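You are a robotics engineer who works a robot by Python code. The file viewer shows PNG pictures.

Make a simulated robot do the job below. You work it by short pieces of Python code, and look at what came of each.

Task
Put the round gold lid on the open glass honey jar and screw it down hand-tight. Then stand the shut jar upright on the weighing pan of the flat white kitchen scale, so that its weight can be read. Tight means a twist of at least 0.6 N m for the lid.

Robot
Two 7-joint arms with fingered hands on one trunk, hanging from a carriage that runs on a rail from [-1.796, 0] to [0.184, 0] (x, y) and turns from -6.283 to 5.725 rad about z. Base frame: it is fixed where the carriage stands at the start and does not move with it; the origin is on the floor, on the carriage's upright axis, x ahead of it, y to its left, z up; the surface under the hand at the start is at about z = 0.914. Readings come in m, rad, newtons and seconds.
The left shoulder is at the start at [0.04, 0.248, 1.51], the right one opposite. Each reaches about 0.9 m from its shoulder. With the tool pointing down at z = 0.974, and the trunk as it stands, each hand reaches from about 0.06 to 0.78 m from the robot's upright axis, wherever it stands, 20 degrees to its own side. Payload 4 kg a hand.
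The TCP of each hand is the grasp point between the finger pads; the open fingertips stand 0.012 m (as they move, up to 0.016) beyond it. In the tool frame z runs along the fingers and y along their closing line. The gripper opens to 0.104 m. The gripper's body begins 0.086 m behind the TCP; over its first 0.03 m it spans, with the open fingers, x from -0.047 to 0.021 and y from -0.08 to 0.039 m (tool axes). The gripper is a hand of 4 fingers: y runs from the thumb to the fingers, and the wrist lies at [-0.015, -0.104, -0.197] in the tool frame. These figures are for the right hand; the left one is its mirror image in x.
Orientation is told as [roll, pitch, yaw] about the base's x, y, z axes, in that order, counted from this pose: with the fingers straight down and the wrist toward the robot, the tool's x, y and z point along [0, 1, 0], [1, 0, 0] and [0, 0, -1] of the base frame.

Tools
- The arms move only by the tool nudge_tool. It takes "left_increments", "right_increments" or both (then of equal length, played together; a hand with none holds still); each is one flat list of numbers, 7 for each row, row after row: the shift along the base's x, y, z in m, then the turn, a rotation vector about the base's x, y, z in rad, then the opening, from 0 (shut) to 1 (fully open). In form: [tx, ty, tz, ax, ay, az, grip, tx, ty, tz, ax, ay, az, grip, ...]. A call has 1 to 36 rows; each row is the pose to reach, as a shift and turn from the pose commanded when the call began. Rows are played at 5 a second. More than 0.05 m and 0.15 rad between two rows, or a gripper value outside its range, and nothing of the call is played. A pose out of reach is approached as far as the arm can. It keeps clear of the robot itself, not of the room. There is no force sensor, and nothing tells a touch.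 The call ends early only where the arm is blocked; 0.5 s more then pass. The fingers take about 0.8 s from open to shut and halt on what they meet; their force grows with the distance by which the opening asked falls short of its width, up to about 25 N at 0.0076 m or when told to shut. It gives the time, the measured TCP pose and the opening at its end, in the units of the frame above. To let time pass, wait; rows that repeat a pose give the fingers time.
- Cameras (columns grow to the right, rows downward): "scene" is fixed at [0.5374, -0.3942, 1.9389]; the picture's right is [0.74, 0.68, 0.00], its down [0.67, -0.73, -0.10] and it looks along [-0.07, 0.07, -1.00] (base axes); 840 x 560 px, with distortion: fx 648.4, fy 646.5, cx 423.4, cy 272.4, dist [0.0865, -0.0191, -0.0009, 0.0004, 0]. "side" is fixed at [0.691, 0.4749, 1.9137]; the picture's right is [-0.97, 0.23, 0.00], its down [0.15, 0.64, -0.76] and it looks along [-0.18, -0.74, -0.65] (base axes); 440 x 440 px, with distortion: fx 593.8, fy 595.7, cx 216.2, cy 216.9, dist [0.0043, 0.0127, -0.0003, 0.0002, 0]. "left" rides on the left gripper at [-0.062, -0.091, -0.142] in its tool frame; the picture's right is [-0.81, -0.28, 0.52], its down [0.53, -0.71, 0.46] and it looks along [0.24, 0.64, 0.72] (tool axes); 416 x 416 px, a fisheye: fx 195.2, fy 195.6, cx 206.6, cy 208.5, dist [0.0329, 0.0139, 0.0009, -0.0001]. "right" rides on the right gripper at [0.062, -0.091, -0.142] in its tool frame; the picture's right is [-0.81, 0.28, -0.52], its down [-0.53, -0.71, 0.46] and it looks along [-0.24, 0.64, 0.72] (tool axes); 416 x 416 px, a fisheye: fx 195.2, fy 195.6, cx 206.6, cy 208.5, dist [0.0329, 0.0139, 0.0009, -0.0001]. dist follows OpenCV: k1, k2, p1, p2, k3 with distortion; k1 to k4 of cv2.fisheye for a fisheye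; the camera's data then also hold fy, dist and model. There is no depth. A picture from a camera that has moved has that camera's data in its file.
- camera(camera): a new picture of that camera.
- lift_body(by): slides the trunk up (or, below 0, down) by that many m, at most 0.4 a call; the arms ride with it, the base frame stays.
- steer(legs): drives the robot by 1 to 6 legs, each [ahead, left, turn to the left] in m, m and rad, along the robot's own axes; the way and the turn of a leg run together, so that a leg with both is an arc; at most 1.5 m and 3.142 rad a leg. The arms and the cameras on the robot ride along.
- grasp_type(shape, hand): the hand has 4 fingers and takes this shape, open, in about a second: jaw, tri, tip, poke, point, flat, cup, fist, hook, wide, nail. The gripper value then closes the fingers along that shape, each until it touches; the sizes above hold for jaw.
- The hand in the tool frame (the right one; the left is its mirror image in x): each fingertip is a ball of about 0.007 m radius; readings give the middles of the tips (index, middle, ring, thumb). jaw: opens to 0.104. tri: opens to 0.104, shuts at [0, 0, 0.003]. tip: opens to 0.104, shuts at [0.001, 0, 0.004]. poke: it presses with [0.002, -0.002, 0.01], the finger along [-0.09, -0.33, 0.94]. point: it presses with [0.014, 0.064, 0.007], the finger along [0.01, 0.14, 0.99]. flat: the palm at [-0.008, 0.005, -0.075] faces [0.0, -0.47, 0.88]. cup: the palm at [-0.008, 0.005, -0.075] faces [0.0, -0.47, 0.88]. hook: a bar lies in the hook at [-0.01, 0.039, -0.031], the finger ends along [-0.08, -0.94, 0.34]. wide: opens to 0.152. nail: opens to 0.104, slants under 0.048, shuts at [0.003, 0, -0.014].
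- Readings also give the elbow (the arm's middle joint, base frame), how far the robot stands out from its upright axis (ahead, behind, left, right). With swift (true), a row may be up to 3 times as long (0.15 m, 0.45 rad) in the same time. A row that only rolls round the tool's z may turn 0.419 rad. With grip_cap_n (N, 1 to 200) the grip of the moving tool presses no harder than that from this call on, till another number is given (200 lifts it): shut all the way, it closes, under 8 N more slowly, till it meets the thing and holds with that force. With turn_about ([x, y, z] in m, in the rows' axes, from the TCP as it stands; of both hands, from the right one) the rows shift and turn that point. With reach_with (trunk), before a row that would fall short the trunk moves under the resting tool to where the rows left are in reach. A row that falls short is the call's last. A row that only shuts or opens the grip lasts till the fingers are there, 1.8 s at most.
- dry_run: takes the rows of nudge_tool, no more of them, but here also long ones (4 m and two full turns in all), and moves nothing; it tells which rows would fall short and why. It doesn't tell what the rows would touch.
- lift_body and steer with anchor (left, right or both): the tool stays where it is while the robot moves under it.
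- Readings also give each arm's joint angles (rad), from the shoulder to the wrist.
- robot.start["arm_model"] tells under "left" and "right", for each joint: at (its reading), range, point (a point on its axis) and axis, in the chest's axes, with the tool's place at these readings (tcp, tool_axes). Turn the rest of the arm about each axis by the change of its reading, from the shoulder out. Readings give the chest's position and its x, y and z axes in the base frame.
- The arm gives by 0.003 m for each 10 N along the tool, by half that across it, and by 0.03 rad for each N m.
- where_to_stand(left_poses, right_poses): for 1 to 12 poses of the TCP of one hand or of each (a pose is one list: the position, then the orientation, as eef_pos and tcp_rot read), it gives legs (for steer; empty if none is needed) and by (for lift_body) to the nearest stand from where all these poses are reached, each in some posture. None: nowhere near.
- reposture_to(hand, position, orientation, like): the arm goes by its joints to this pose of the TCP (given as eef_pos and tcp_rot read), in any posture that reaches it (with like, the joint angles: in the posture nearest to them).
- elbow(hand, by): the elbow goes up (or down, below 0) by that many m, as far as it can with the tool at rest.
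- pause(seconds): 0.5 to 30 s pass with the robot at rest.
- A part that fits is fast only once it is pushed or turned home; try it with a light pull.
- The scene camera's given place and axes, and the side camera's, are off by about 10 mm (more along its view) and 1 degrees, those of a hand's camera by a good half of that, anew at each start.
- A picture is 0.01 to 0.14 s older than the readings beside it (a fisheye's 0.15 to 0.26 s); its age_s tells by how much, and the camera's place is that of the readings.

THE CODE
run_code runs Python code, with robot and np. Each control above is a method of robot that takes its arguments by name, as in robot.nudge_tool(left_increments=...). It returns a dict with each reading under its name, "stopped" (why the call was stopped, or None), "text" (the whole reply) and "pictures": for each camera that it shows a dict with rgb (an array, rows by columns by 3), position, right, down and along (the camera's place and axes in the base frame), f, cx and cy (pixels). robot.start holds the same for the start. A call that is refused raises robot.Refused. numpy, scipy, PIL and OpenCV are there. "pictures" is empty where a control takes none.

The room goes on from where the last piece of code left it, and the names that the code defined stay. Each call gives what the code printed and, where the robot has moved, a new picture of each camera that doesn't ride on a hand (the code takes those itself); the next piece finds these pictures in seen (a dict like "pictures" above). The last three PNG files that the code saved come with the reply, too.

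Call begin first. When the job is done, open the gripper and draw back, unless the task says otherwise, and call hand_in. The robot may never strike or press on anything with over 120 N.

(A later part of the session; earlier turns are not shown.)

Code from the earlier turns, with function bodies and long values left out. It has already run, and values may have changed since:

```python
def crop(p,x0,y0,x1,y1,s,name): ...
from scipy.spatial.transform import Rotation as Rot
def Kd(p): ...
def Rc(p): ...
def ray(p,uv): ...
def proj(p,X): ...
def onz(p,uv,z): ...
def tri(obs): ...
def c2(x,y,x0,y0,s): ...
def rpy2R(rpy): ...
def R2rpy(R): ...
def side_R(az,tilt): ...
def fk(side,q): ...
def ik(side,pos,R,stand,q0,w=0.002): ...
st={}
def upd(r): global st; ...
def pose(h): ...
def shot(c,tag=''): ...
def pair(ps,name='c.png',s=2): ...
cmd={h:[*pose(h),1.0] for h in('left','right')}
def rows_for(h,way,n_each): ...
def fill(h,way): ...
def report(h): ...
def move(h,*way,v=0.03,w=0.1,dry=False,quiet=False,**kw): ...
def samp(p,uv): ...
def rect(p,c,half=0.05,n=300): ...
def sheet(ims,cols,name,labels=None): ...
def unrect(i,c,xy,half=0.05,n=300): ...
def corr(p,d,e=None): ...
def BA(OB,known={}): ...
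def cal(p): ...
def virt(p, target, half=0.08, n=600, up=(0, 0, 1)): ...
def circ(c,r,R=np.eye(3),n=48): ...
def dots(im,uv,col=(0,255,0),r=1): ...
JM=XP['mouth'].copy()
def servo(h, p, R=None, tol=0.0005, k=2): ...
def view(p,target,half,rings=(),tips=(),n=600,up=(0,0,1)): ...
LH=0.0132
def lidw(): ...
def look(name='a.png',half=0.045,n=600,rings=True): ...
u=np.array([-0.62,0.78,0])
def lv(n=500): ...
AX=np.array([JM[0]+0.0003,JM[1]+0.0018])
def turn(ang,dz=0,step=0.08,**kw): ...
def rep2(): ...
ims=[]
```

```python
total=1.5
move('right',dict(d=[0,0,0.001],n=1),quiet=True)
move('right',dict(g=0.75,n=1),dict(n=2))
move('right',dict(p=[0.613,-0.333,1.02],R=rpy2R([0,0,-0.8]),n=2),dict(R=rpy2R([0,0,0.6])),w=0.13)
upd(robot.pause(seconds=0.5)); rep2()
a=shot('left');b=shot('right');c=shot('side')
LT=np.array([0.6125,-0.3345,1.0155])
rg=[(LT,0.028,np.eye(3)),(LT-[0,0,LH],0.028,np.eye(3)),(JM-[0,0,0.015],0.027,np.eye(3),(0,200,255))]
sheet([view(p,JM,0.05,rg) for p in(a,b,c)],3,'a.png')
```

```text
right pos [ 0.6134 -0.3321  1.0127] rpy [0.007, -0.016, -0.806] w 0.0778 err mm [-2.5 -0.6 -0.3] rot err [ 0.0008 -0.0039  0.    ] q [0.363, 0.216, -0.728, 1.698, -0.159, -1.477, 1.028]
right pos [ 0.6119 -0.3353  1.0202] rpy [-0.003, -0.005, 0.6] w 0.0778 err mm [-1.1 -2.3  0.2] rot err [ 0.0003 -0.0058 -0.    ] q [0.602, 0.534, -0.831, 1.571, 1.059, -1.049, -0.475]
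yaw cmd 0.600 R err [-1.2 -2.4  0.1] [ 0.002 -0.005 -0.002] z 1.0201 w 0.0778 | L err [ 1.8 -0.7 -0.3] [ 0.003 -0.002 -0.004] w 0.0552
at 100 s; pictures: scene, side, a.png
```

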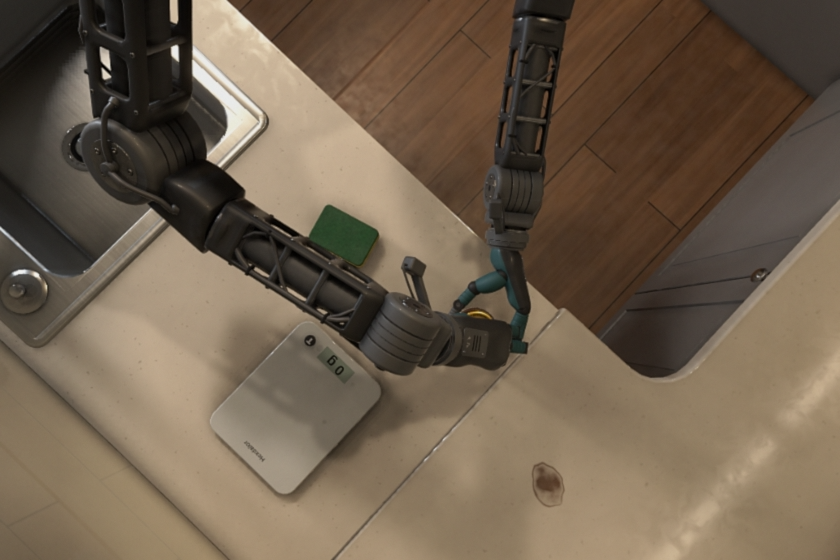

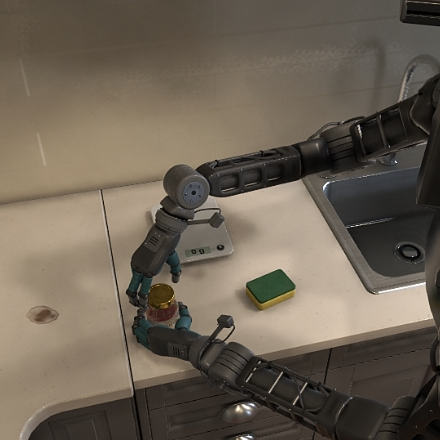

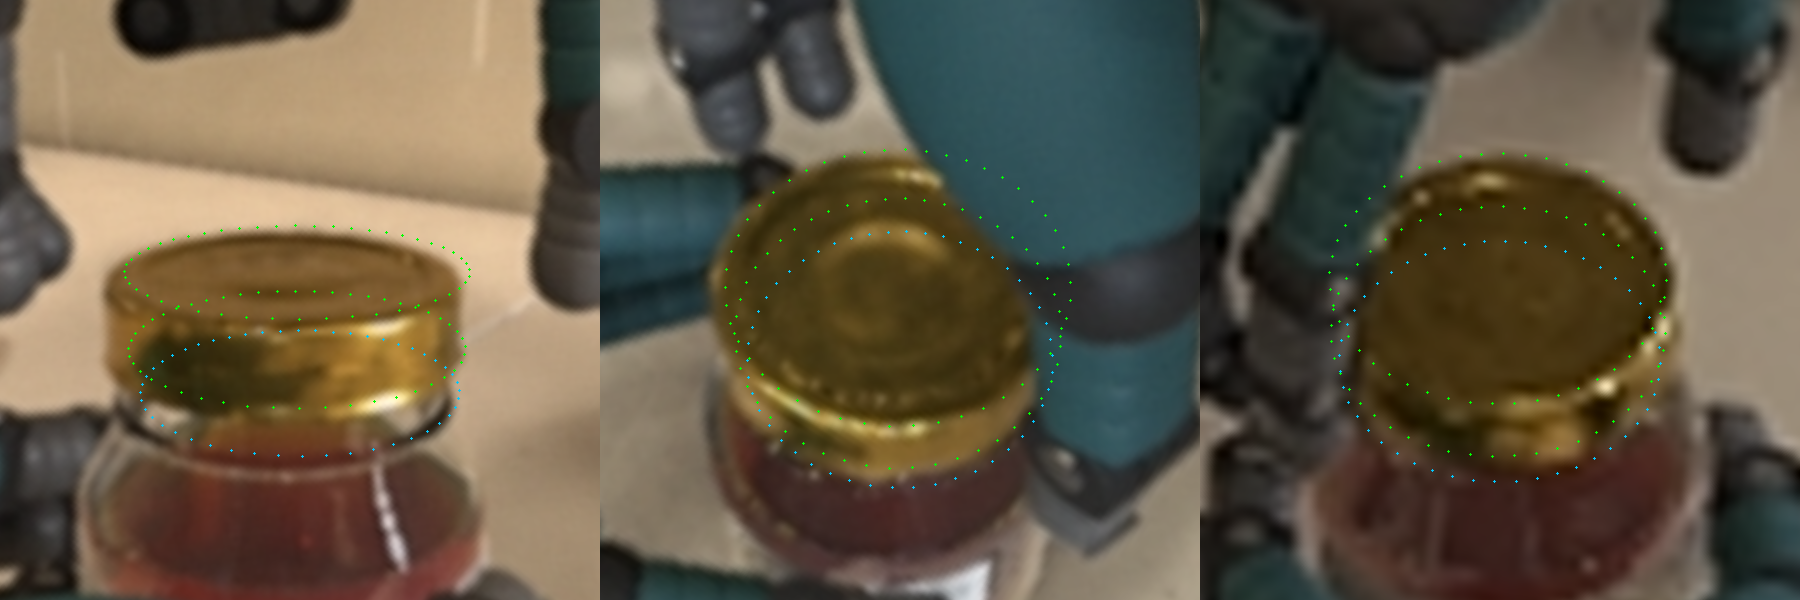

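```python
JA=np.array([0.6125,-0.3327])
R2_=rpy2R([0,0,1.3])
move('right',dict(p=[JA[0]+0.001,JA[1]+0.002,1.018],R=R2_),dict(d=[0,0,-0.005],n=2),w=0.13)
servo('right',[JA[0],JA[1],1.0125],R2_,tol=0.0007)
move('right',dict(g=0.6,n=2),dict(g=0,n=1),dict(n=3),grip_cap_n=15); print(st['right_fingertips']); rep2()
AX=cmd['right'][0][:2].copy(); print(AX)
ims=[lv()]
for k in range(4):
    turn(-0.5,dz=-0.0005); upd(robot.pause(seconds=0.5)); rep2(); print('   ',st['right_fingertips']); ims.append(lv()); total+=0.5
    if Rot.from_matrix(pose('right')[1]@cmd['right'][1].T).as_rotvec()[2]>0.012: break
sheet(ims,3,'a.png',range(len(ims))); print(total)
```

```text
right pos [ 0.6124 -0.3301  1.0111] rpy [0.001, -0.001, 1.299] w 0.0778 err mm [-1.1  0.6 -1.9] rot err [ 0.0012  0.0007 -0.001 ] q [0.777, 0.4, -0.892, 1.218, 1.424, -1.356, -1.306]
right pos [ 0.612  -0.332   1.0125] rpy [0.001, -0.001, 1.299] w 0.0778 err mm [-1.1 -0.3 -1.1] rot err [ 0.0037  0.0021 -0.003 ] q [0.78, 0.398, -0.89, 1.215, 1.424, -1.358, -1.307]
right pos [ 0.6119 -0.332   1.0123] rpy [0.001, -0.001, 1.297] w 0.0514 err mm [-1.2 -0.3 -1.3] rot err [ 0.0037  0.0021 -0.005 ] q [0.78, 0.398, -0.89, 1.215, 1.424, -1.358, -1.306]
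[[0.0088, 0.0338, 0.0039], [-0.0095, 0.0328, 0.0042], [-0.0248, -0.0076, -0.0625], [-0.0007, -0.0322, 0.0035]]
yaw cmd 1.302 R err [-1.2 -0.3 -1.3] [ 0.004  0.002 -0.005] z 1.0123 w 0.0514 | L err [ 1.7 -0.6 -0.5] [ 0.006 -0.003 -0.001] w 0.0553
[ 0.6131 -0.3317]
yaw cmd 0.802 R err [-1.  -0.9 -0.8] [0.003 0.001 0.003] z 1.0123 w 0.0504 | L err [ 1.6 -0.5 -0.4] [ 0.006 -0.001 -0.002] w 0.0554
    [[0.0088, 0.0338, 0.0039], [-0.0089, 0.0324, 0.0037], [-0.026, -0.0046, -0.066], [0.0012, -0.0329, 0.0028]]
yaw cmd 0.302 R err [-1.1 -0.6 -0.5] [ 0.004 -0.003  0.001] z 1.0121 w 0.0501 | L err [ 1.7 -0.5 -0.3] [ 0.005 -0.001 -0.005] w 0.0554
    [[0.008, 0.0333, 0.0039], [-0.0089, 0.0324, 0.0037], [-0.026, -0.0046, -0.066], [-0.0001, -0.0343, 0.0035]]
yaw cmd -0.198 R err [-0.7 -1.5 -0.2] [0.002 0.002 0.001] z 1.0119 w 0.0502 | L err [ 1.2 -0.3  0.2] [ 0.005  0.001 -0.005] w 0.0554
    [[0.008, 0.0333, 0.0039], [-0.009, 0.031, 0.0039], [-0.026, -0.0046, -0.066], [-0.0001, -0.0343, 0.0035]]
yaw cmd -0.698 R err [-0.8 -1.8  0. ] [-0.002 -0.007  0.002] z 1.0116 w 0.0502 | L err [ 1.4 -0.5  0.2] [ 0.007  0.003 -0.005] w 0.0554
    [[0.0085, 0.032, 0.0033], [-0.009, 0.031, 0.0039], [-0.026, -0.0046, -0.066], [-0.0006, -0.0347, 0.0032]]
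3.5
at 116 s; pictures: scene, side, a.png
```

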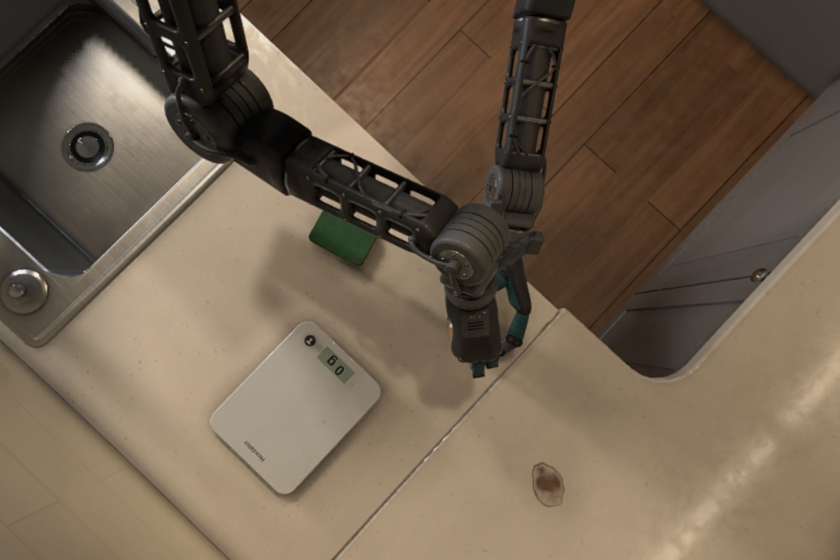

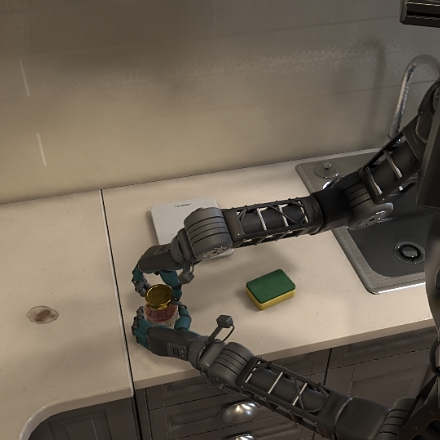

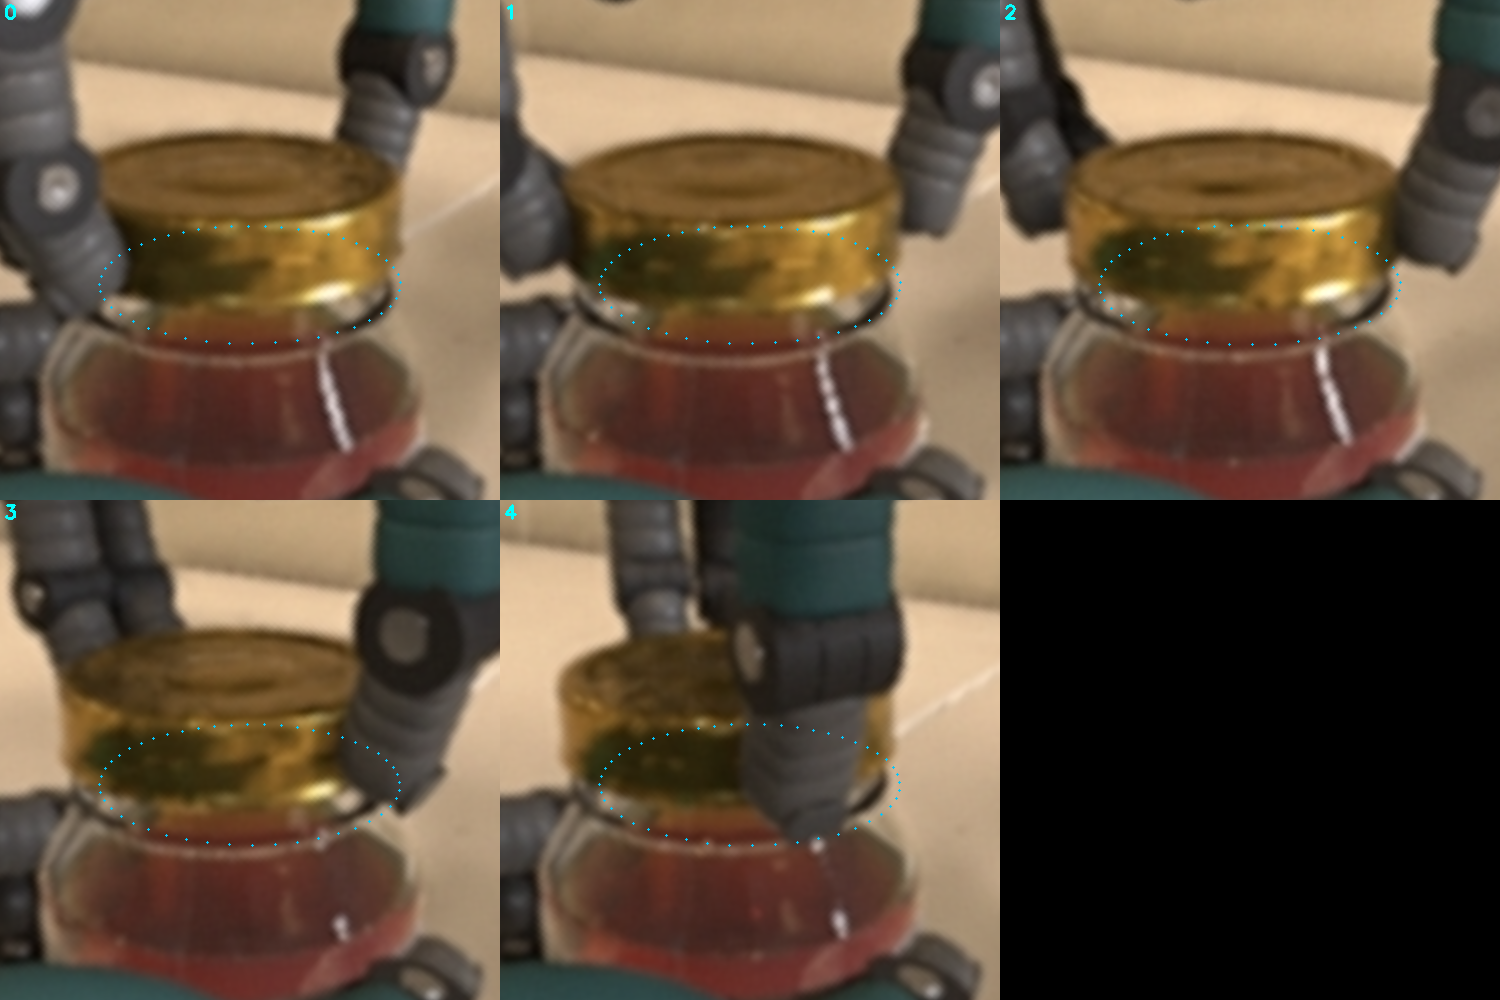

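```python
move('right',dict(d=[0,0,0.001],n=1),quiet=True)
move('right',dict(g=0.75,n=1),dict(n=2))
move('right',dict(p=[0.613,-0.331,1.02],R=rpy2R([0,0,-0.7]),n=2),dict(R=rpy2R([0,0,0.6])),w=0.13)
upd(robot.pause(seconds=0.5)); rep2(); print(st['left_fingertips'])
def chk(LT,name='a.png',half=0.07):
    a=shot('left');b=shot('right');c=shot('side'); LT=np.array(LT)
    rg=[(LT,0.028,np.eye(3)),(LT-[0,0,LH],0.028,np.eye(3)),([LT[0],LT[1],0.9943],0.027,np.eye(3),(0,200,255)),([LT[0],LT[1],0.974],0.035,np.eye(3),(255,0,255)),([LT[0],LT[1],0.918],0.034,np.eye(3),(255,0,255))]
    sheet([view(p,[LT[0],LT[1],0.975],half,rg,n=660) for p in(a,b,c)],3,name)
chk([0.613,-0.3325,1.0145])
```

```text
right pos [ 0.6131 -0.3342  1.0121] rpy [0.001, -0.005, -0.698] w 0.0782 err mm [-0.  -2.5 -0.5] rot err [-0.0022 -0.0073  0.    ] q [0.375, 0.262, -0.738, 1.719, -0.079, -1.431, 0.946]
right pos [ 0.6138 -0.3319  1.0187] rpy [0.004, -0.003, 0.601] w 0.0783 err mm [ 0.8 -0.9 -1.3] rot err [ 0.005  -0.0002  0.001 ] q [0.611, 0.534, -0.843, 1.567, 1.068, -1.047, -0.469]
yaw cmd 0.600 R err [ 0.8 -0.7 -1.4] [ 0.005 -0.     0.001] z 1.0186 w 0.0783 | L err [ 1.3 -0.9  0.1] [ 0.006 -0.004 -0.001] w 0.0571
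[[-0.0062, 0.035, 0.0041], [0.0113, 0.0369, 0.0036], [0.0274, 0.0378, -0.0002], [-0.0009, -0.0384, 0.0025]]
at 122 s; pictures: scene, side, a.png
```

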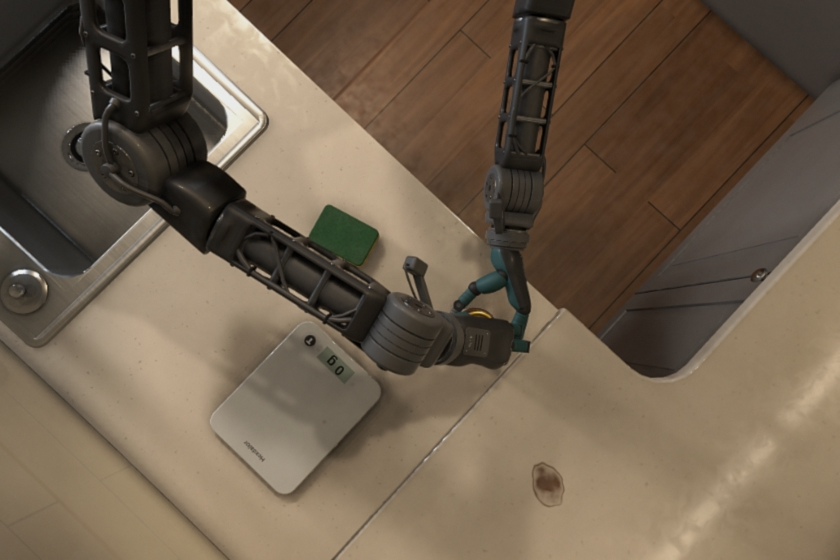

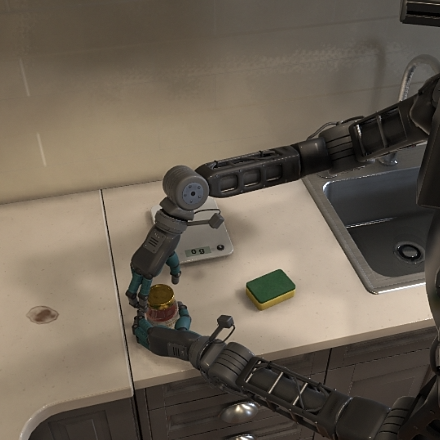

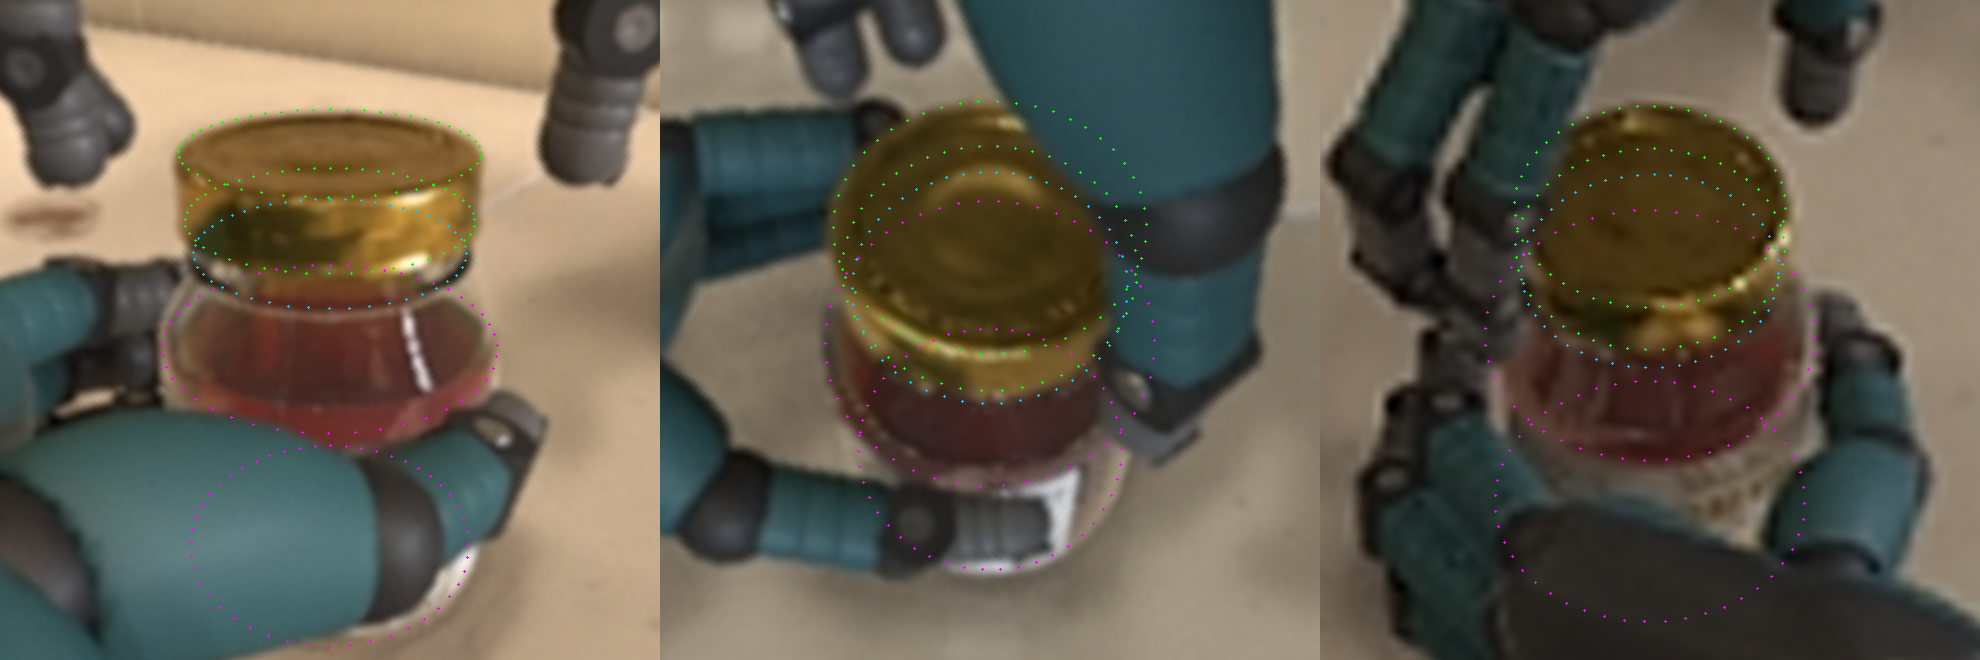

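```python
JA=np.array([0.6127,-0.3323])
R2_=rpy2R([0,0,1.2])
move('right',dict(p=[JA[0]+0.001,JA[1]+0.001,1.018],R=R2_),dict(d=[0,0,-0.006],n=2),w=0.13)
servo('right',[JA[0],JA[1],1.0105],R2_,tol=0.0007)
move('right',dict(g=0.6,n=2),dict(g=0,n=1),dict(n=3),grip_cap_n=200); print(st['right_fingertips']); rep2()
AX=cmd['right'][0][:2].copy(); print(AX)
def lv2(n=500):
    a=shot('left'); return view(a,[JA[0],JA[1],0.985],0.06,[([JA[0],JA[1],0.9943],0.027,np.eye(3),(0,200,255))],n=n)
def zerr(h): return Rot.from_matrix(pose(h)[1]@cmd[h][1].T).as_rotvec()[2]
ims=[lv2()]; z0=zerr('right')
for k in range(7):
    turn(-0.25,dz=-0.0002,step=0.065); upd(robot.pause(seconds=0.5)); rep2(); print('   ',st['right_fingertips']); ims.append(lv2()); total+=0.25
    if zerr('right')>0.011: break
sheet(ims,4,'a.png',range(len(ims))); print(total)
```

```text
right pos [ 0.612  -0.3327  1.0104] rpy [-0.003, 0.0, 1.2] w 0.0783 err mm [-1.7 -1.4 -1.6] rot err [-0.0011 -0.0028  0.    ] q [0.756, 0.428, -0.888, 1.269, 1.405, -1.297, -1.204]
right pos [ 0.6134 -0.3336  1.0119] rpy [-0.002, -0.002, 1.199] w 0.0783 err mm [-0.4 -1.7 -1. ] rot err [ 0.0078 -0.002   0.    ] q [0.759, 0.426, -0.887, 1.267, 1.405, -1.299, -1.204]
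right pos [ 0.6136 -0.3334  1.0115] rpy [-0.002, -0.002, 1.197] w 0.0469 err mm [-0.2 -1.5 -1.4] rot err [ 0.0078 -0.002  -0.002 ] q [0.757, 0.426, -0.887, 1.267, 1.403, -1.297, -1.203]
[[0.0089, 0.0335, 0.0037], [-0.0082, 0.0327, 0.0038], [-0.0246, -0.0072, -0.0635], [0.0001, -0.0336, 0.0034]]
yaw cmd 1.199 R err [-0.2 -1.5 -1.4] [ 0.008 -0.002 -0.002] z 1.0115 w 0.0469 | L err [ 1.  -1.1  0.2] [ 0.006 -0.004 -0.001] w 0.0571
[ 0.6138 -0.3319]
yaw cmd 0.949 R err [-0.7 -1.4 -1.3] [ 0.003 -0.002  0.   ] z 1.0114 w 0.0463 | L err [ 0.9 -1.   0.3] [ 0.006 -0.002 -0.003] w 0.0572
    [[0.0089, 0.0335, 0.0037], [-0.0085, 0.0315, 0.0034], [-0.0251, -0.0038, -0.0658], [-0.0012, -0.0326, 0.0028]]
yaw cmd 0.699 R err [ 0.5 -1.1  0.9] [0.003 0.001 0.007] z 1.0134 w 0.0464 | L err [ 0.9 -0.9  0.3] [ 0.006 -0.002 -0.003] w 0.0572
    [[0.0089, 0.0335, 0.0037], [-0.0088, 0.0328, 0.0042], [-0.0251, -0.0038, -0.0658], [0.0011, -0.0332, 0.0022]]
yaw cmd 0.449 R err [-0.3 -2.1 -1.1] [0.003 0.003 0.   ] z 1.0112 w 0.0464 | L err [ 1.  -0.8  0.4] [ 0.006 -0.002 -0.003] w 0.0572
    [[0.0089, 0.0335, 0.0037], [-0.0088, 0.0328, 0.0042], [-0.0251, -0.0038, -0.0658], [0.0011, -0.0332, 0.0022]]
yaw cmd 0.199 R err [-1.  -0.9 -1.1] [ 0.006 -0.004  0.012] z 1.0110 w 0.0445 | L err [ 1.2 -0.9  0.6] [ 0.006  0.003 -0.012] w 0.0561
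    [[0.0107, 0.032, 0.004], [-0.0085, 0.0322, 0.004], [-0.0251, -0.0038, -0.0658], [-0.0027, -0.0346, 0.0028]]
4.5
at 134 s; pictures: scene, side, a.png
```

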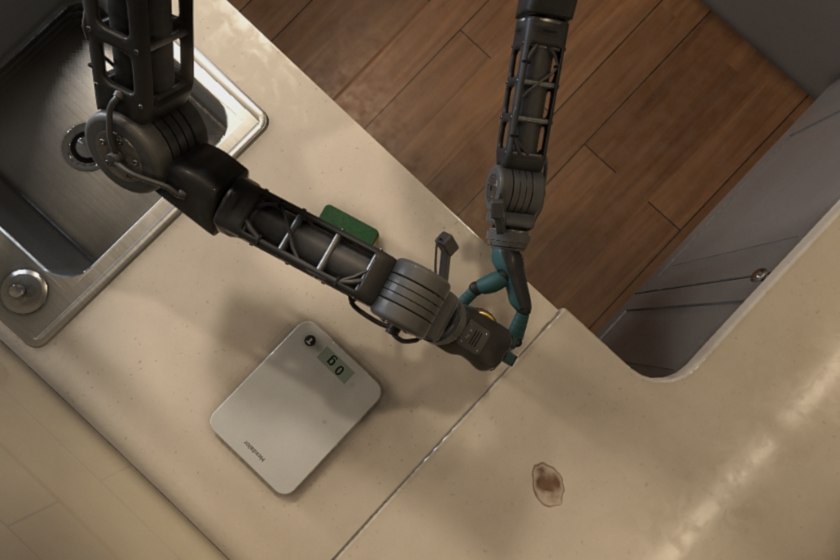

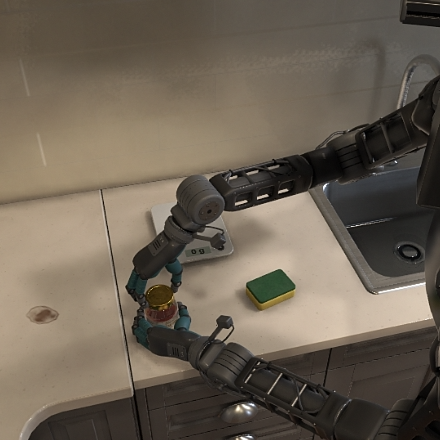

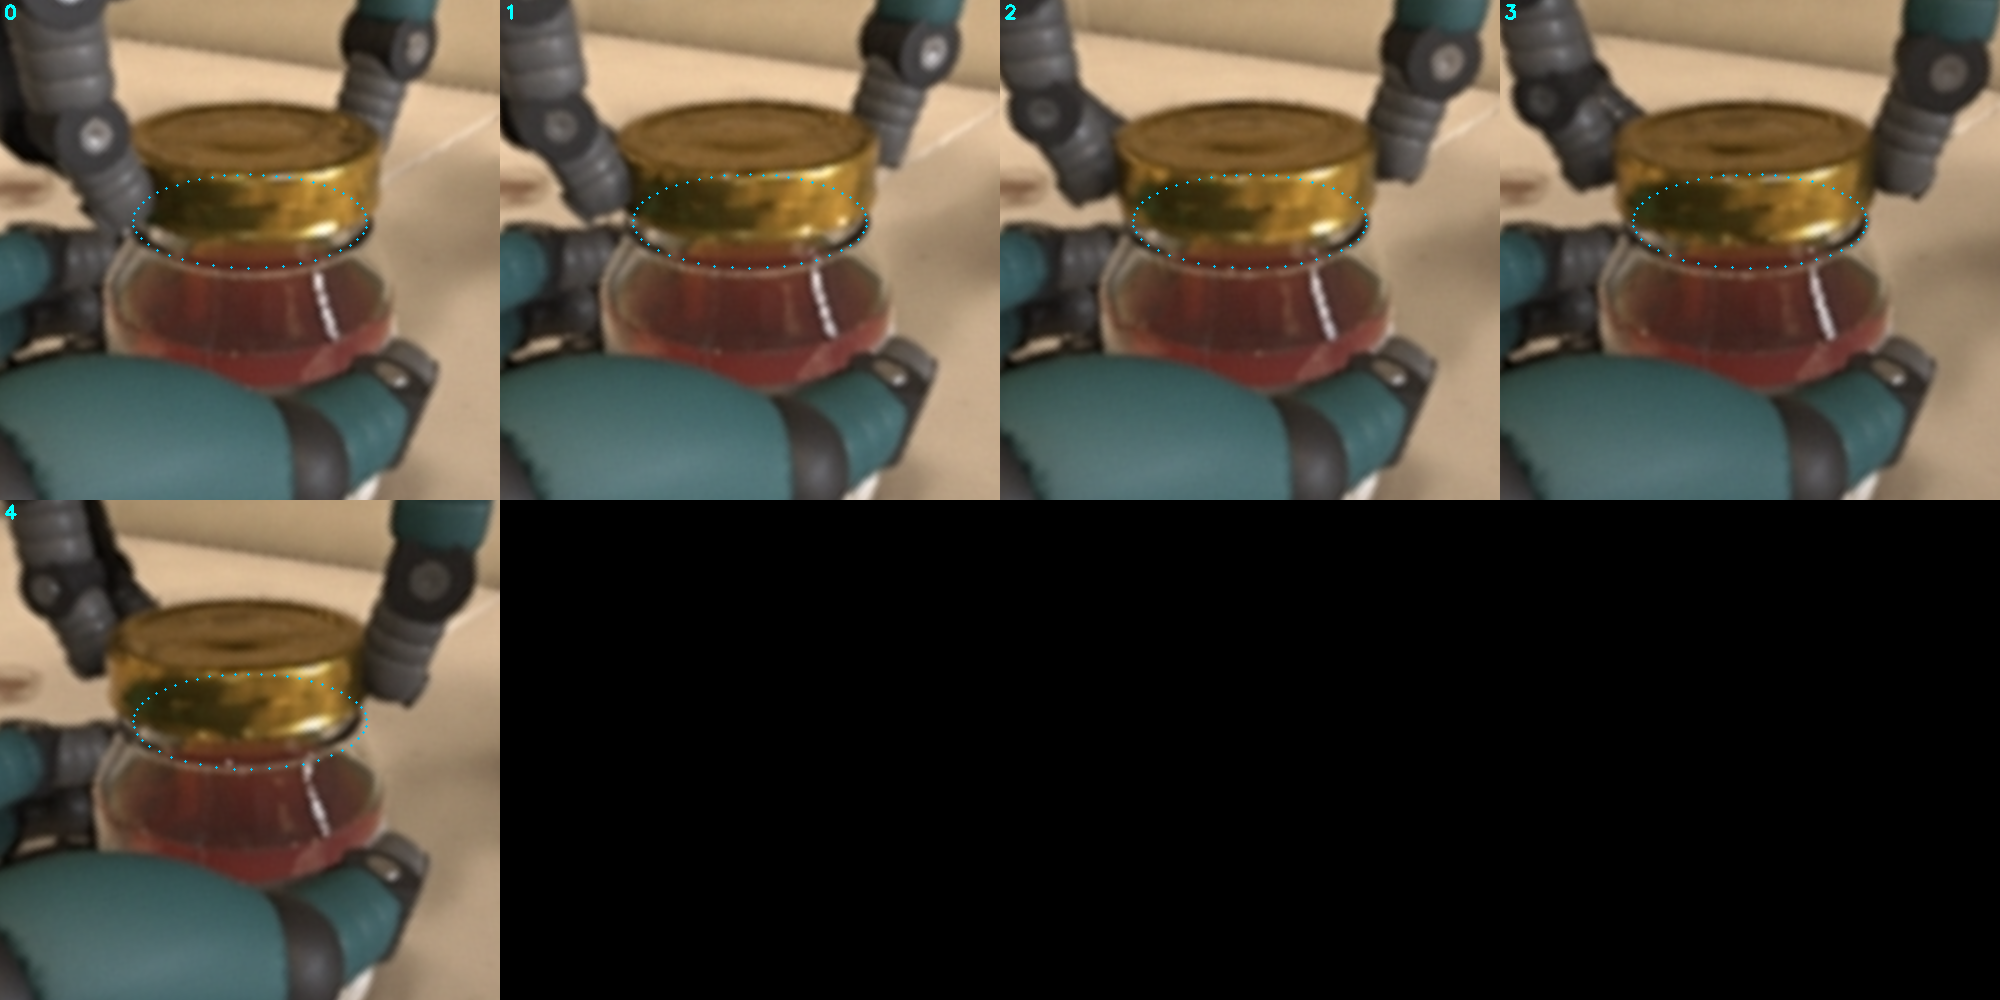

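```python
ims=[]; ims2=[]
def rv(n=500):
    b=shot('right'); return view(b,[JA[0],JA[1],0.985],0.06,[],n=n)
for k in range(4):
    turn(-0.07,step=0.035); upd(robot.pause(seconds=0.5)); rep2(); print('   ',st['right_fingertips'],'\n   ',st['left_fingertips']); ims.append(lv2()); ims2.append(rv()); total+=0.07
    if zerr('right')>0.028: break
sheet(ims+ims2,len(ims),'a.png',list(range(len(ims)))*2); print(total)
```

```text
yaw cmd 0.129 R err [-1.3 -1.2 -1.2] [0.003 0.001 0.013] z 1.0109 w 0.0445 | L err [ 0.9 -1.2  0.5] [ 0.005  0.001 -0.017] w 0.0555
    [[0.0096, 0.0324, 0.0045], [-0.0098, 0.0299, 0.004], [-0.0251, -0.0038, -0.0658], [-0.0002, -0.0338, 0.0034]] 
    [[-0.0062, 0.035, 0.0041], [0.0116, 0.0376, 0.0039], [0.0274, 0.0378, -0.0002], [0.0, -0.0384, 0.003]]
yaw cmd 0.059 R err [-1.2 -1.3 -1.3] [0.005 0.001 0.018] z 1.0108 w 0.0443 | L err [ 0.9 -1.2  0.5] [ 0.005  0.001 -0.019] w 0.055
    [[0.0096, 0.0324, 0.0045], [-0.0098, 0.0299, 0.004], [-0.0251, -0.0038, -0.0658], [-0.0002, -0.0338, 0.0034]] 
    [[-0.0062, 0.035, 0.0041], [0.0116, 0.0376, 0.0039], [0.0274, 0.0375, 0.0006], [0.0003, -0.0377, 0.0031]]
yaw cmd -0.011 R err [-1.3 -1.1 -1.3] [ 0.002 -0.003  0.02 ] z 1.0108 w 0.0442 | L err [ 0.8 -1.   0.3] [ 0.005  0.002 -0.02 ] w 0.0548
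    [[0.0096, 0.0324, 0.0045], [-0.0098, 0.0299, 0.004], [-0.0251, -0.0038, -0.0658], [-0.0015, -0.034, 0.0032]] 
    [[-0.0062, 0.035, 0.0041], [0.0114, 0.0372, 0.0035], [0.0274, 0.0375, 0.0006], [0.0005, -0.0358, 0.0033]]
yaw cmd -0.081 R err [-1.4 -1.2 -1.4] [ 0.002 -0.001  0.021] z 1.0107 w 0.0442 | L err [ 0.8 -1.1  0.2] [ 0.005 -0.    -0.022] w 0.0543
    [[0.0072, 0.0319, 0.0043], [-0.009, 0.0302, 0.0042], [-0.0251, -0.0038, -0.0658], [-0.0015, -0.034, 0.0032]] 
    [[-0.0062, 0.035, 0.0041], [0.0114, 0.0372, 0.0035], [0.0274, 0.0375, 0.0006], [0.0005, -0.0358, 0.0033]]
4.780000000000001
at 139 s; pictures: scene, side, a.png
```

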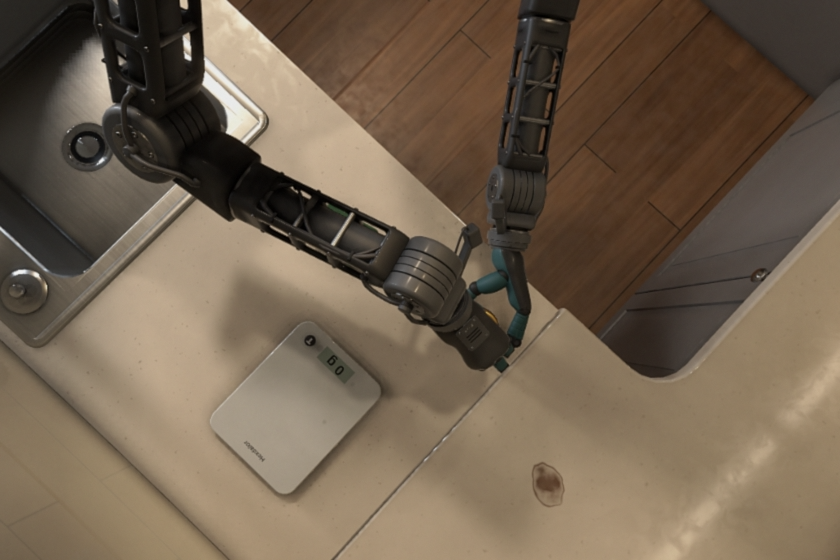

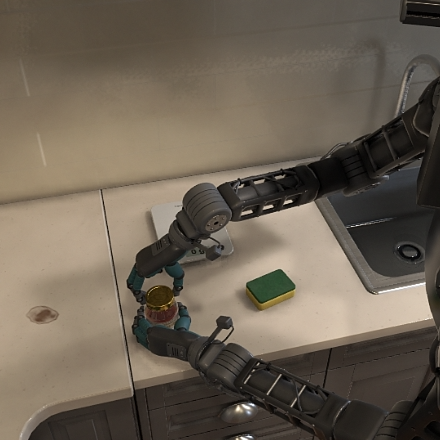

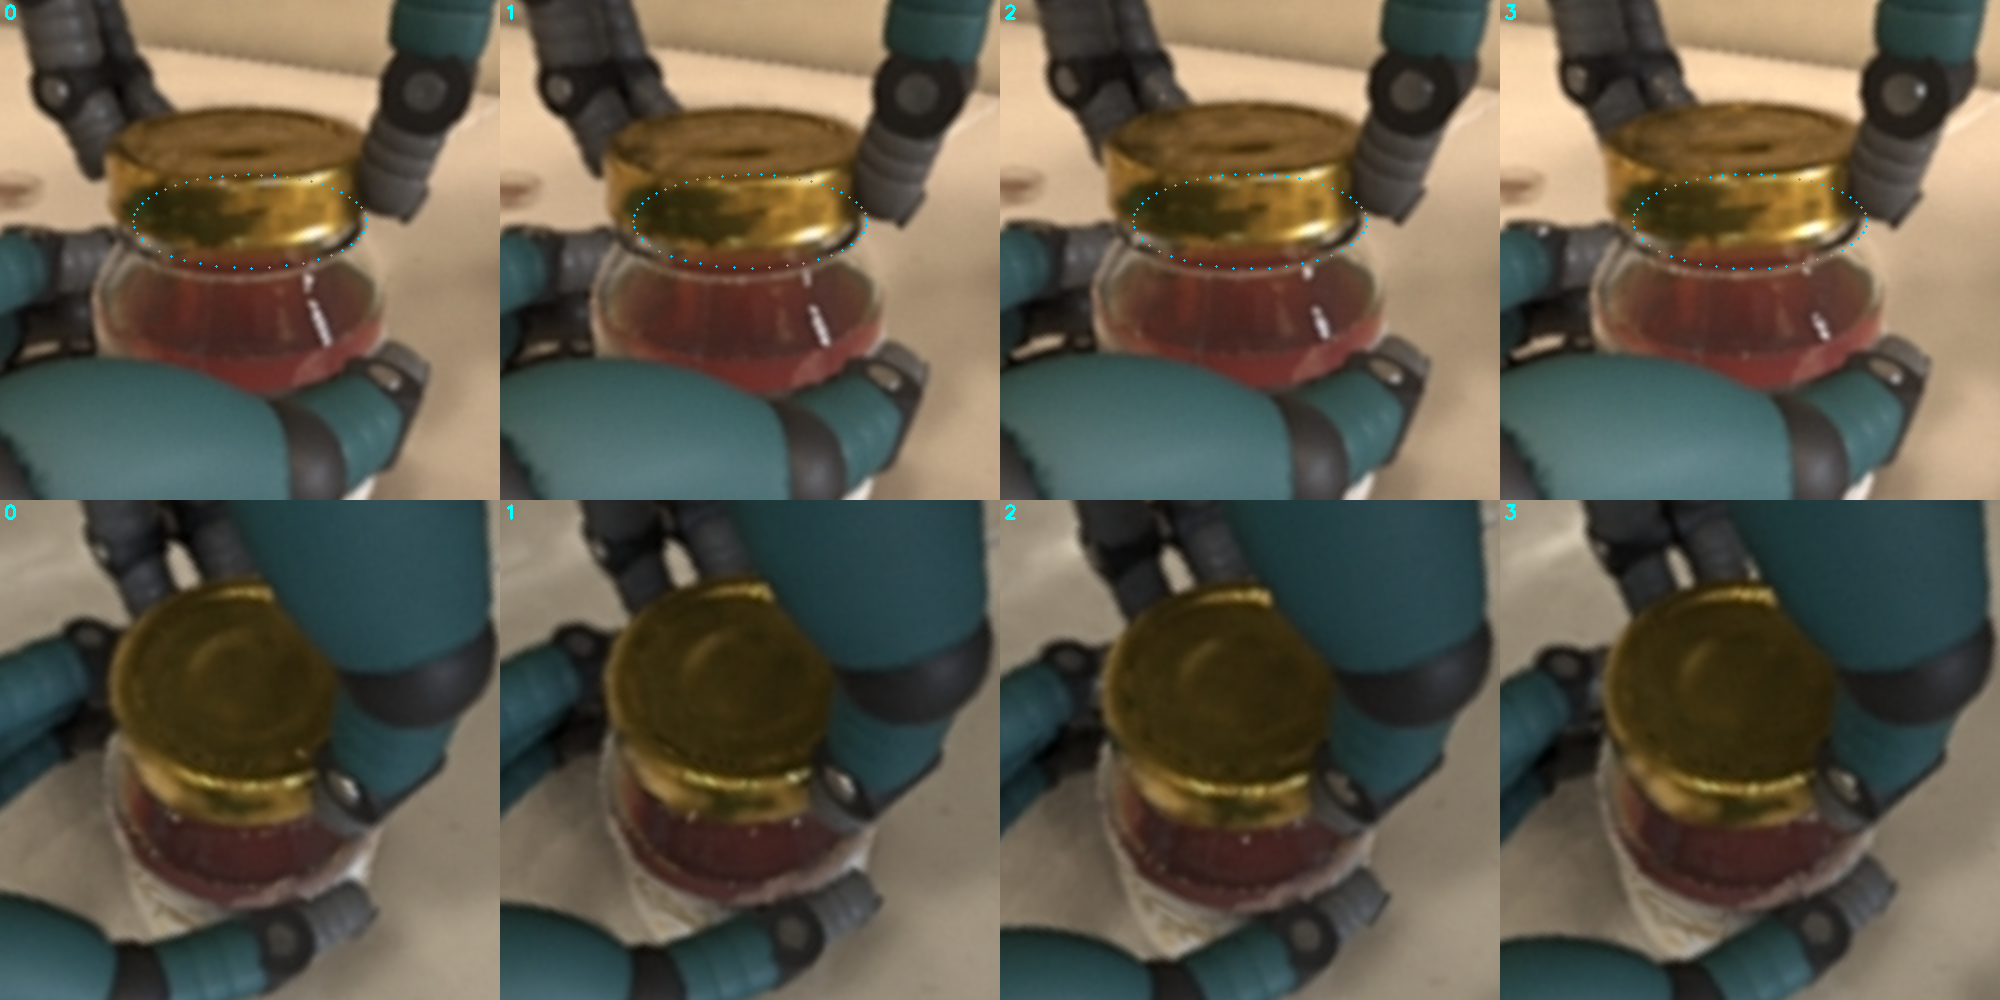

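```python
ims=[]; ims2=[]
for k in range(4):
    turn(-0.08,step=0.04); upd(robot.pause(seconds=0.5)); rep2(); print('   ',st['right_fingertips'],'\n   ',st['left_fingertips']); ims.append(lv2()); ims2.append(rv()); total+=0.08
    if zerr('right')>0.031: break
sheet(ims+ims2,len(ims),'a.png',list(range(len(ims)))*2); print(total)
```

```text
yaw cmd -0.161 R err [-1.  -1.  -1.3] [0.003 0.001 0.021] z 1.0108 w 0.0442 | L err [ 1.  -1.2  0.2] [ 0.006  0.003 -0.024] w 0.0544
    [[0.0072, 0.0319, 0.0043], [-0.009, 0.0302, 0.0042], [-0.0251, -0.0038, -0.0658], [-0.0015, -0.034, 0.0032]] 
    [[-0.0058, 0.0338, 0.0035], [0.0114, 0.0372, 0.0035], [0.0274, 0.0375, 0.0006], [0.0005, -0.0358, 0.0033]]
yaw cmd -0.241 R err [-2.3  0.1 -0.4] [ 0.004  0.004 -0.004] z 1.0117 w 0.0424 | L err [ 2.3 -2.7  1. ] [-0.001 -0.     0.002] w 0.0489
    [[0.0048, 0.0328, 0.0043], [-0.0086, 0.022, 0.0015], [-0.0251, -0.0038, -0.0658], [0.012, -0.0303, 0.0022]] 
    [[-0.0046, 0.031, 0.0023], [0.0114, 0.033, 0.0029], [0.0272, 0.0351, 0.0], [-0.0019, -0.028, 0.0021]]
yaw cmd -0.321 R err [-1.6 -2.  -1.7] [-0.002 -0.    -0.003] z 1.0104 w 0.0328 | L err [ 2.6 -2.5  0.6] [-0.002  0.003  0.001] w 0.0489
    [[0.0086, 0.0302, 0.0045], [-0.0084, 0.0164, 0.0016], [-0.0251, -0.0038, -0.0658], [-0.002, -0.0252, 0.0015]] 
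    [[-0.005, 0.029, 0.0031], [0.011, 0.0317, 0.0029], [0.0282, 0.0352, 0.0014], [-0.0008, -0.0289, 0.0023]]
yaw cmd -0.401 R err [-1.6 -2.2 -1. ] [-0.008 -0.     0.   ] z 1.0111 w 0.0312 | L err [ 2.1 -1.6  0.3] [-0.002  0.008  0.001] w 0.0489
    [[0.0079, 0.0282, 0.0039], [-0.009, 0.0121, 0.0003], [-0.0251, -0.0038, -0.0658], [-0.0018, -0.0246, 0.0026]] 
    [[-0.006, 0.0296, 0.0025], [0.011, 0.0317, 0.0029], [0.0272, 0.0352, 0.0], [0.0003, -0.0295, 0.0018]]
5.100000000000001
at 144 s; pictures: scene, side, a.png
```

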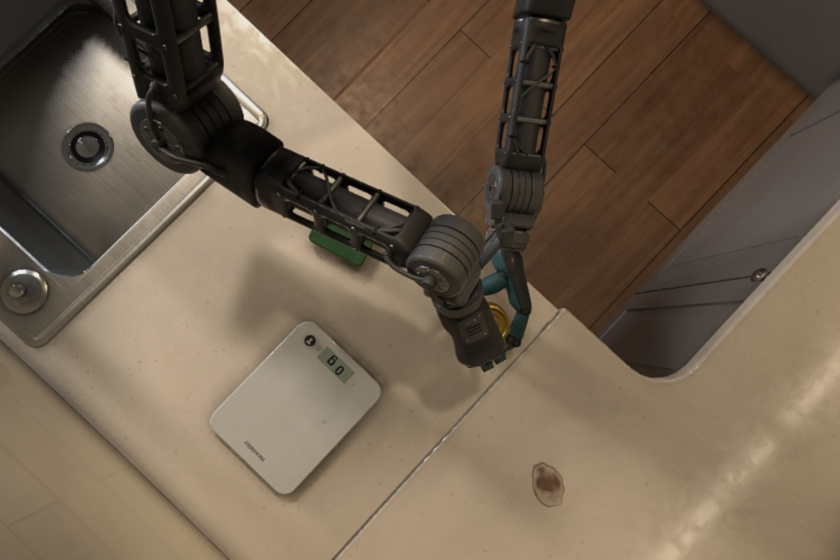

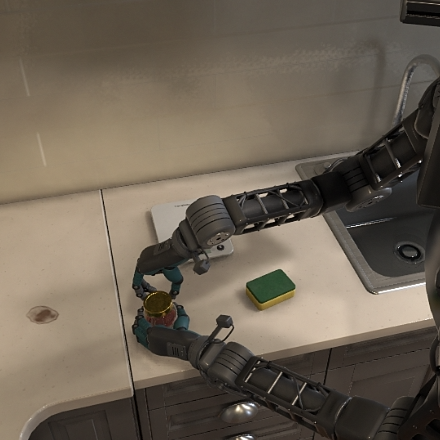

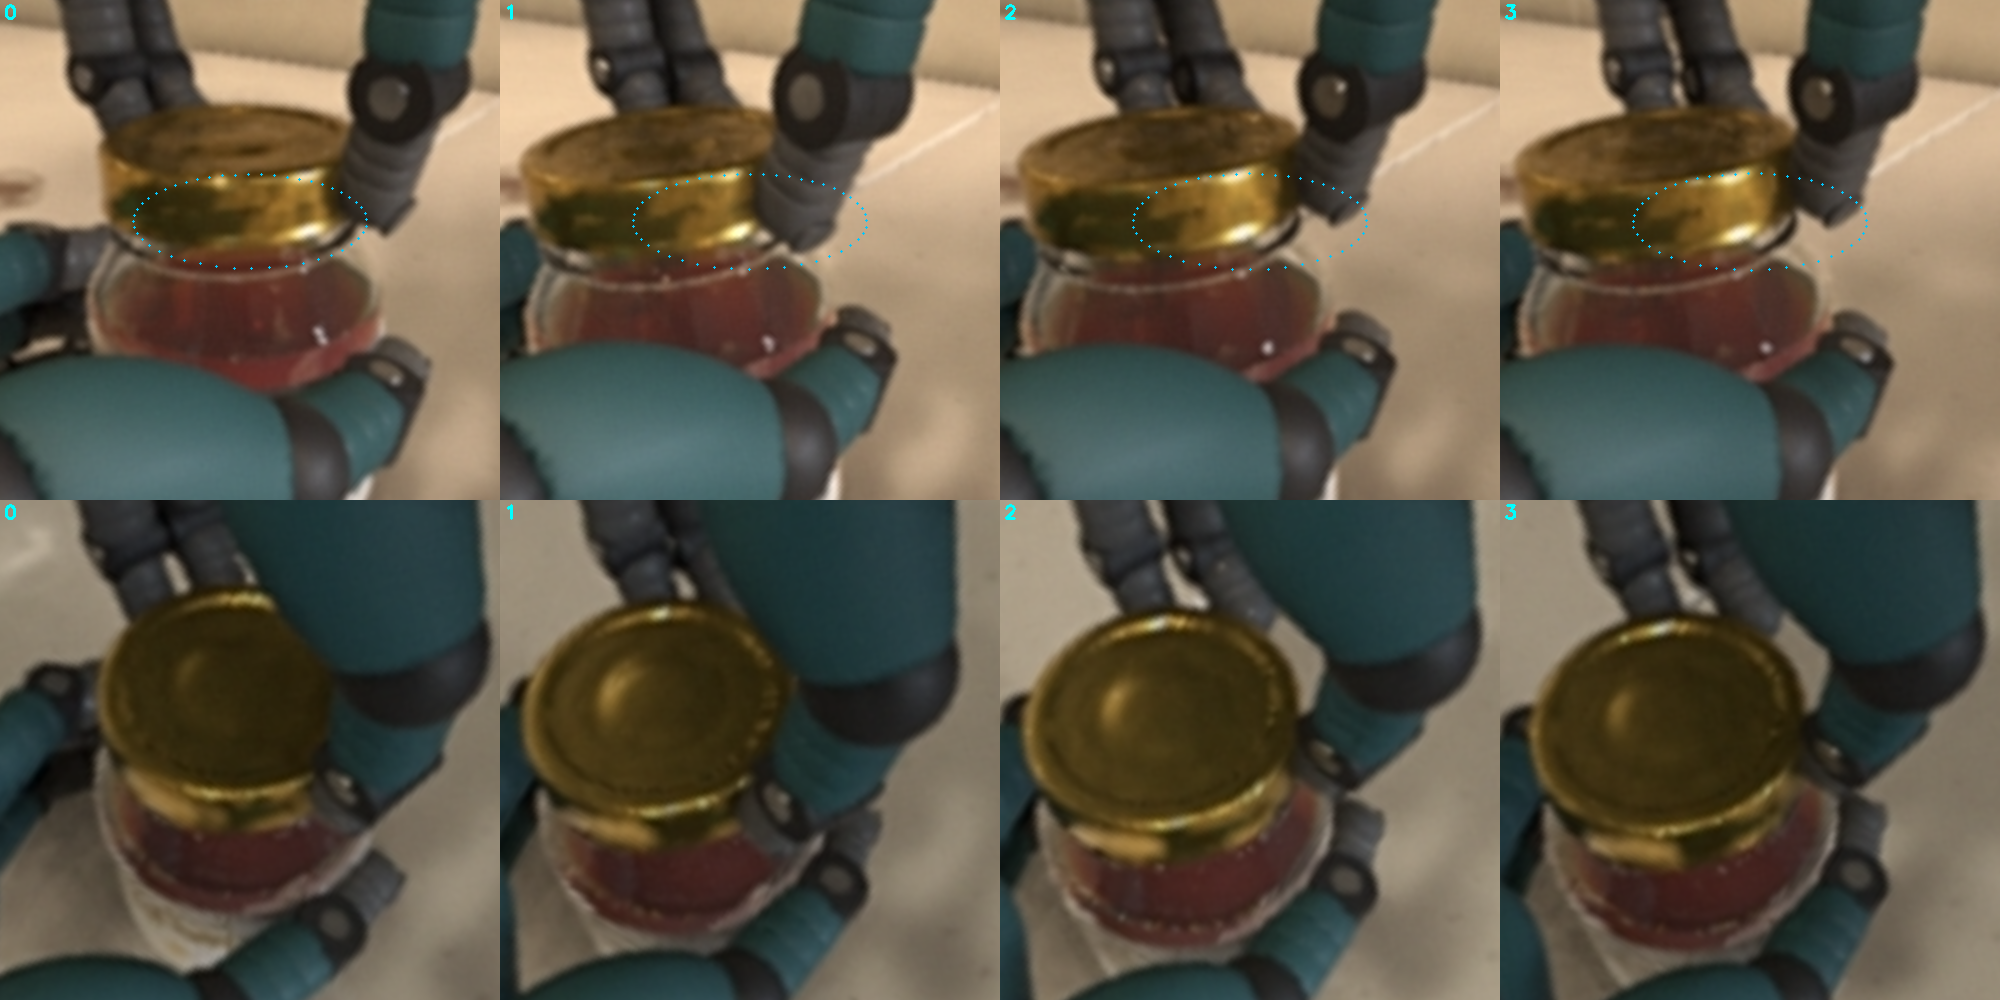

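```python
move('right',dict(g=0.85,n=1),dict(n=2))
move('right',dict(d=[0,0,0.05]),dict(p=[0.56,-0.42,1.07],R=rpy2R([0,0,0])),v=0.02)
upd(robot.pause(seconds=0.5)); rep2(); print(st['left_fingertips'])
def chk(LT,name='a.png',half=0.08,cams=('left','right','side','scene')):
    LT=np.array(LT); ps=[shot(c) for c in cams]
    rg=[(LT,0.028,np.eye(3)),(LT-[0,0,LH],0.028,np.eye(3)),(LT-[0,0,0.039],0.035,np.eye(3),(255,0,255)),(LT-[0,0,0.095],0.034,np.eye(3),(255,0,255))]
    sheet([view(p,LT-[0,0,0.04],half,rg,n=660,up=(0,1,0) if p['cam']=='scene' else (0,0,1)) for p in ps],2,name); return ps
ps=chk([0.617,-0.315,1.013])
```

```text
right pos [ 0.6135 -0.3335  1.011 ] rpy [-0.002, -0.001, -0.401] w 0.0865 err mm [-0.3 -1.6 -1.1] rot err [-0.0018 -0.0068  0.    ] q [0.41, 0.379, -0.775, 1.744, 0.141, -1.272, 0.724]
right pos [ 0.5604 -0.4232  1.0679] rpy [-0.003, -0.004, 0.003] w 0.0865 err mm [ 0.4 -3.2 -2.1] rot err [-0.003 -0.004  0.003] q [0.405, 0.719, -0.6, 1.883, 0.717, -1.127, 0.18]
yaw cmd 0.000 R err [-0.1 -3.2 -2.1] [-0.003 -0.002  0.002] z 1.0679 w 0.0865 | L err [ 0.5 -0.1  0.5] [-0.    -0.003 -0.   ] w 0.0489
[[-0.0062, 0.0281, 0.0027], [0.0104, 0.0312, 0.0033], [0.0279, 0.0335, 0.0], [-0.001, -0.0314, 0.0016]]
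at 149 s; pictures: scene, side, a.png
```

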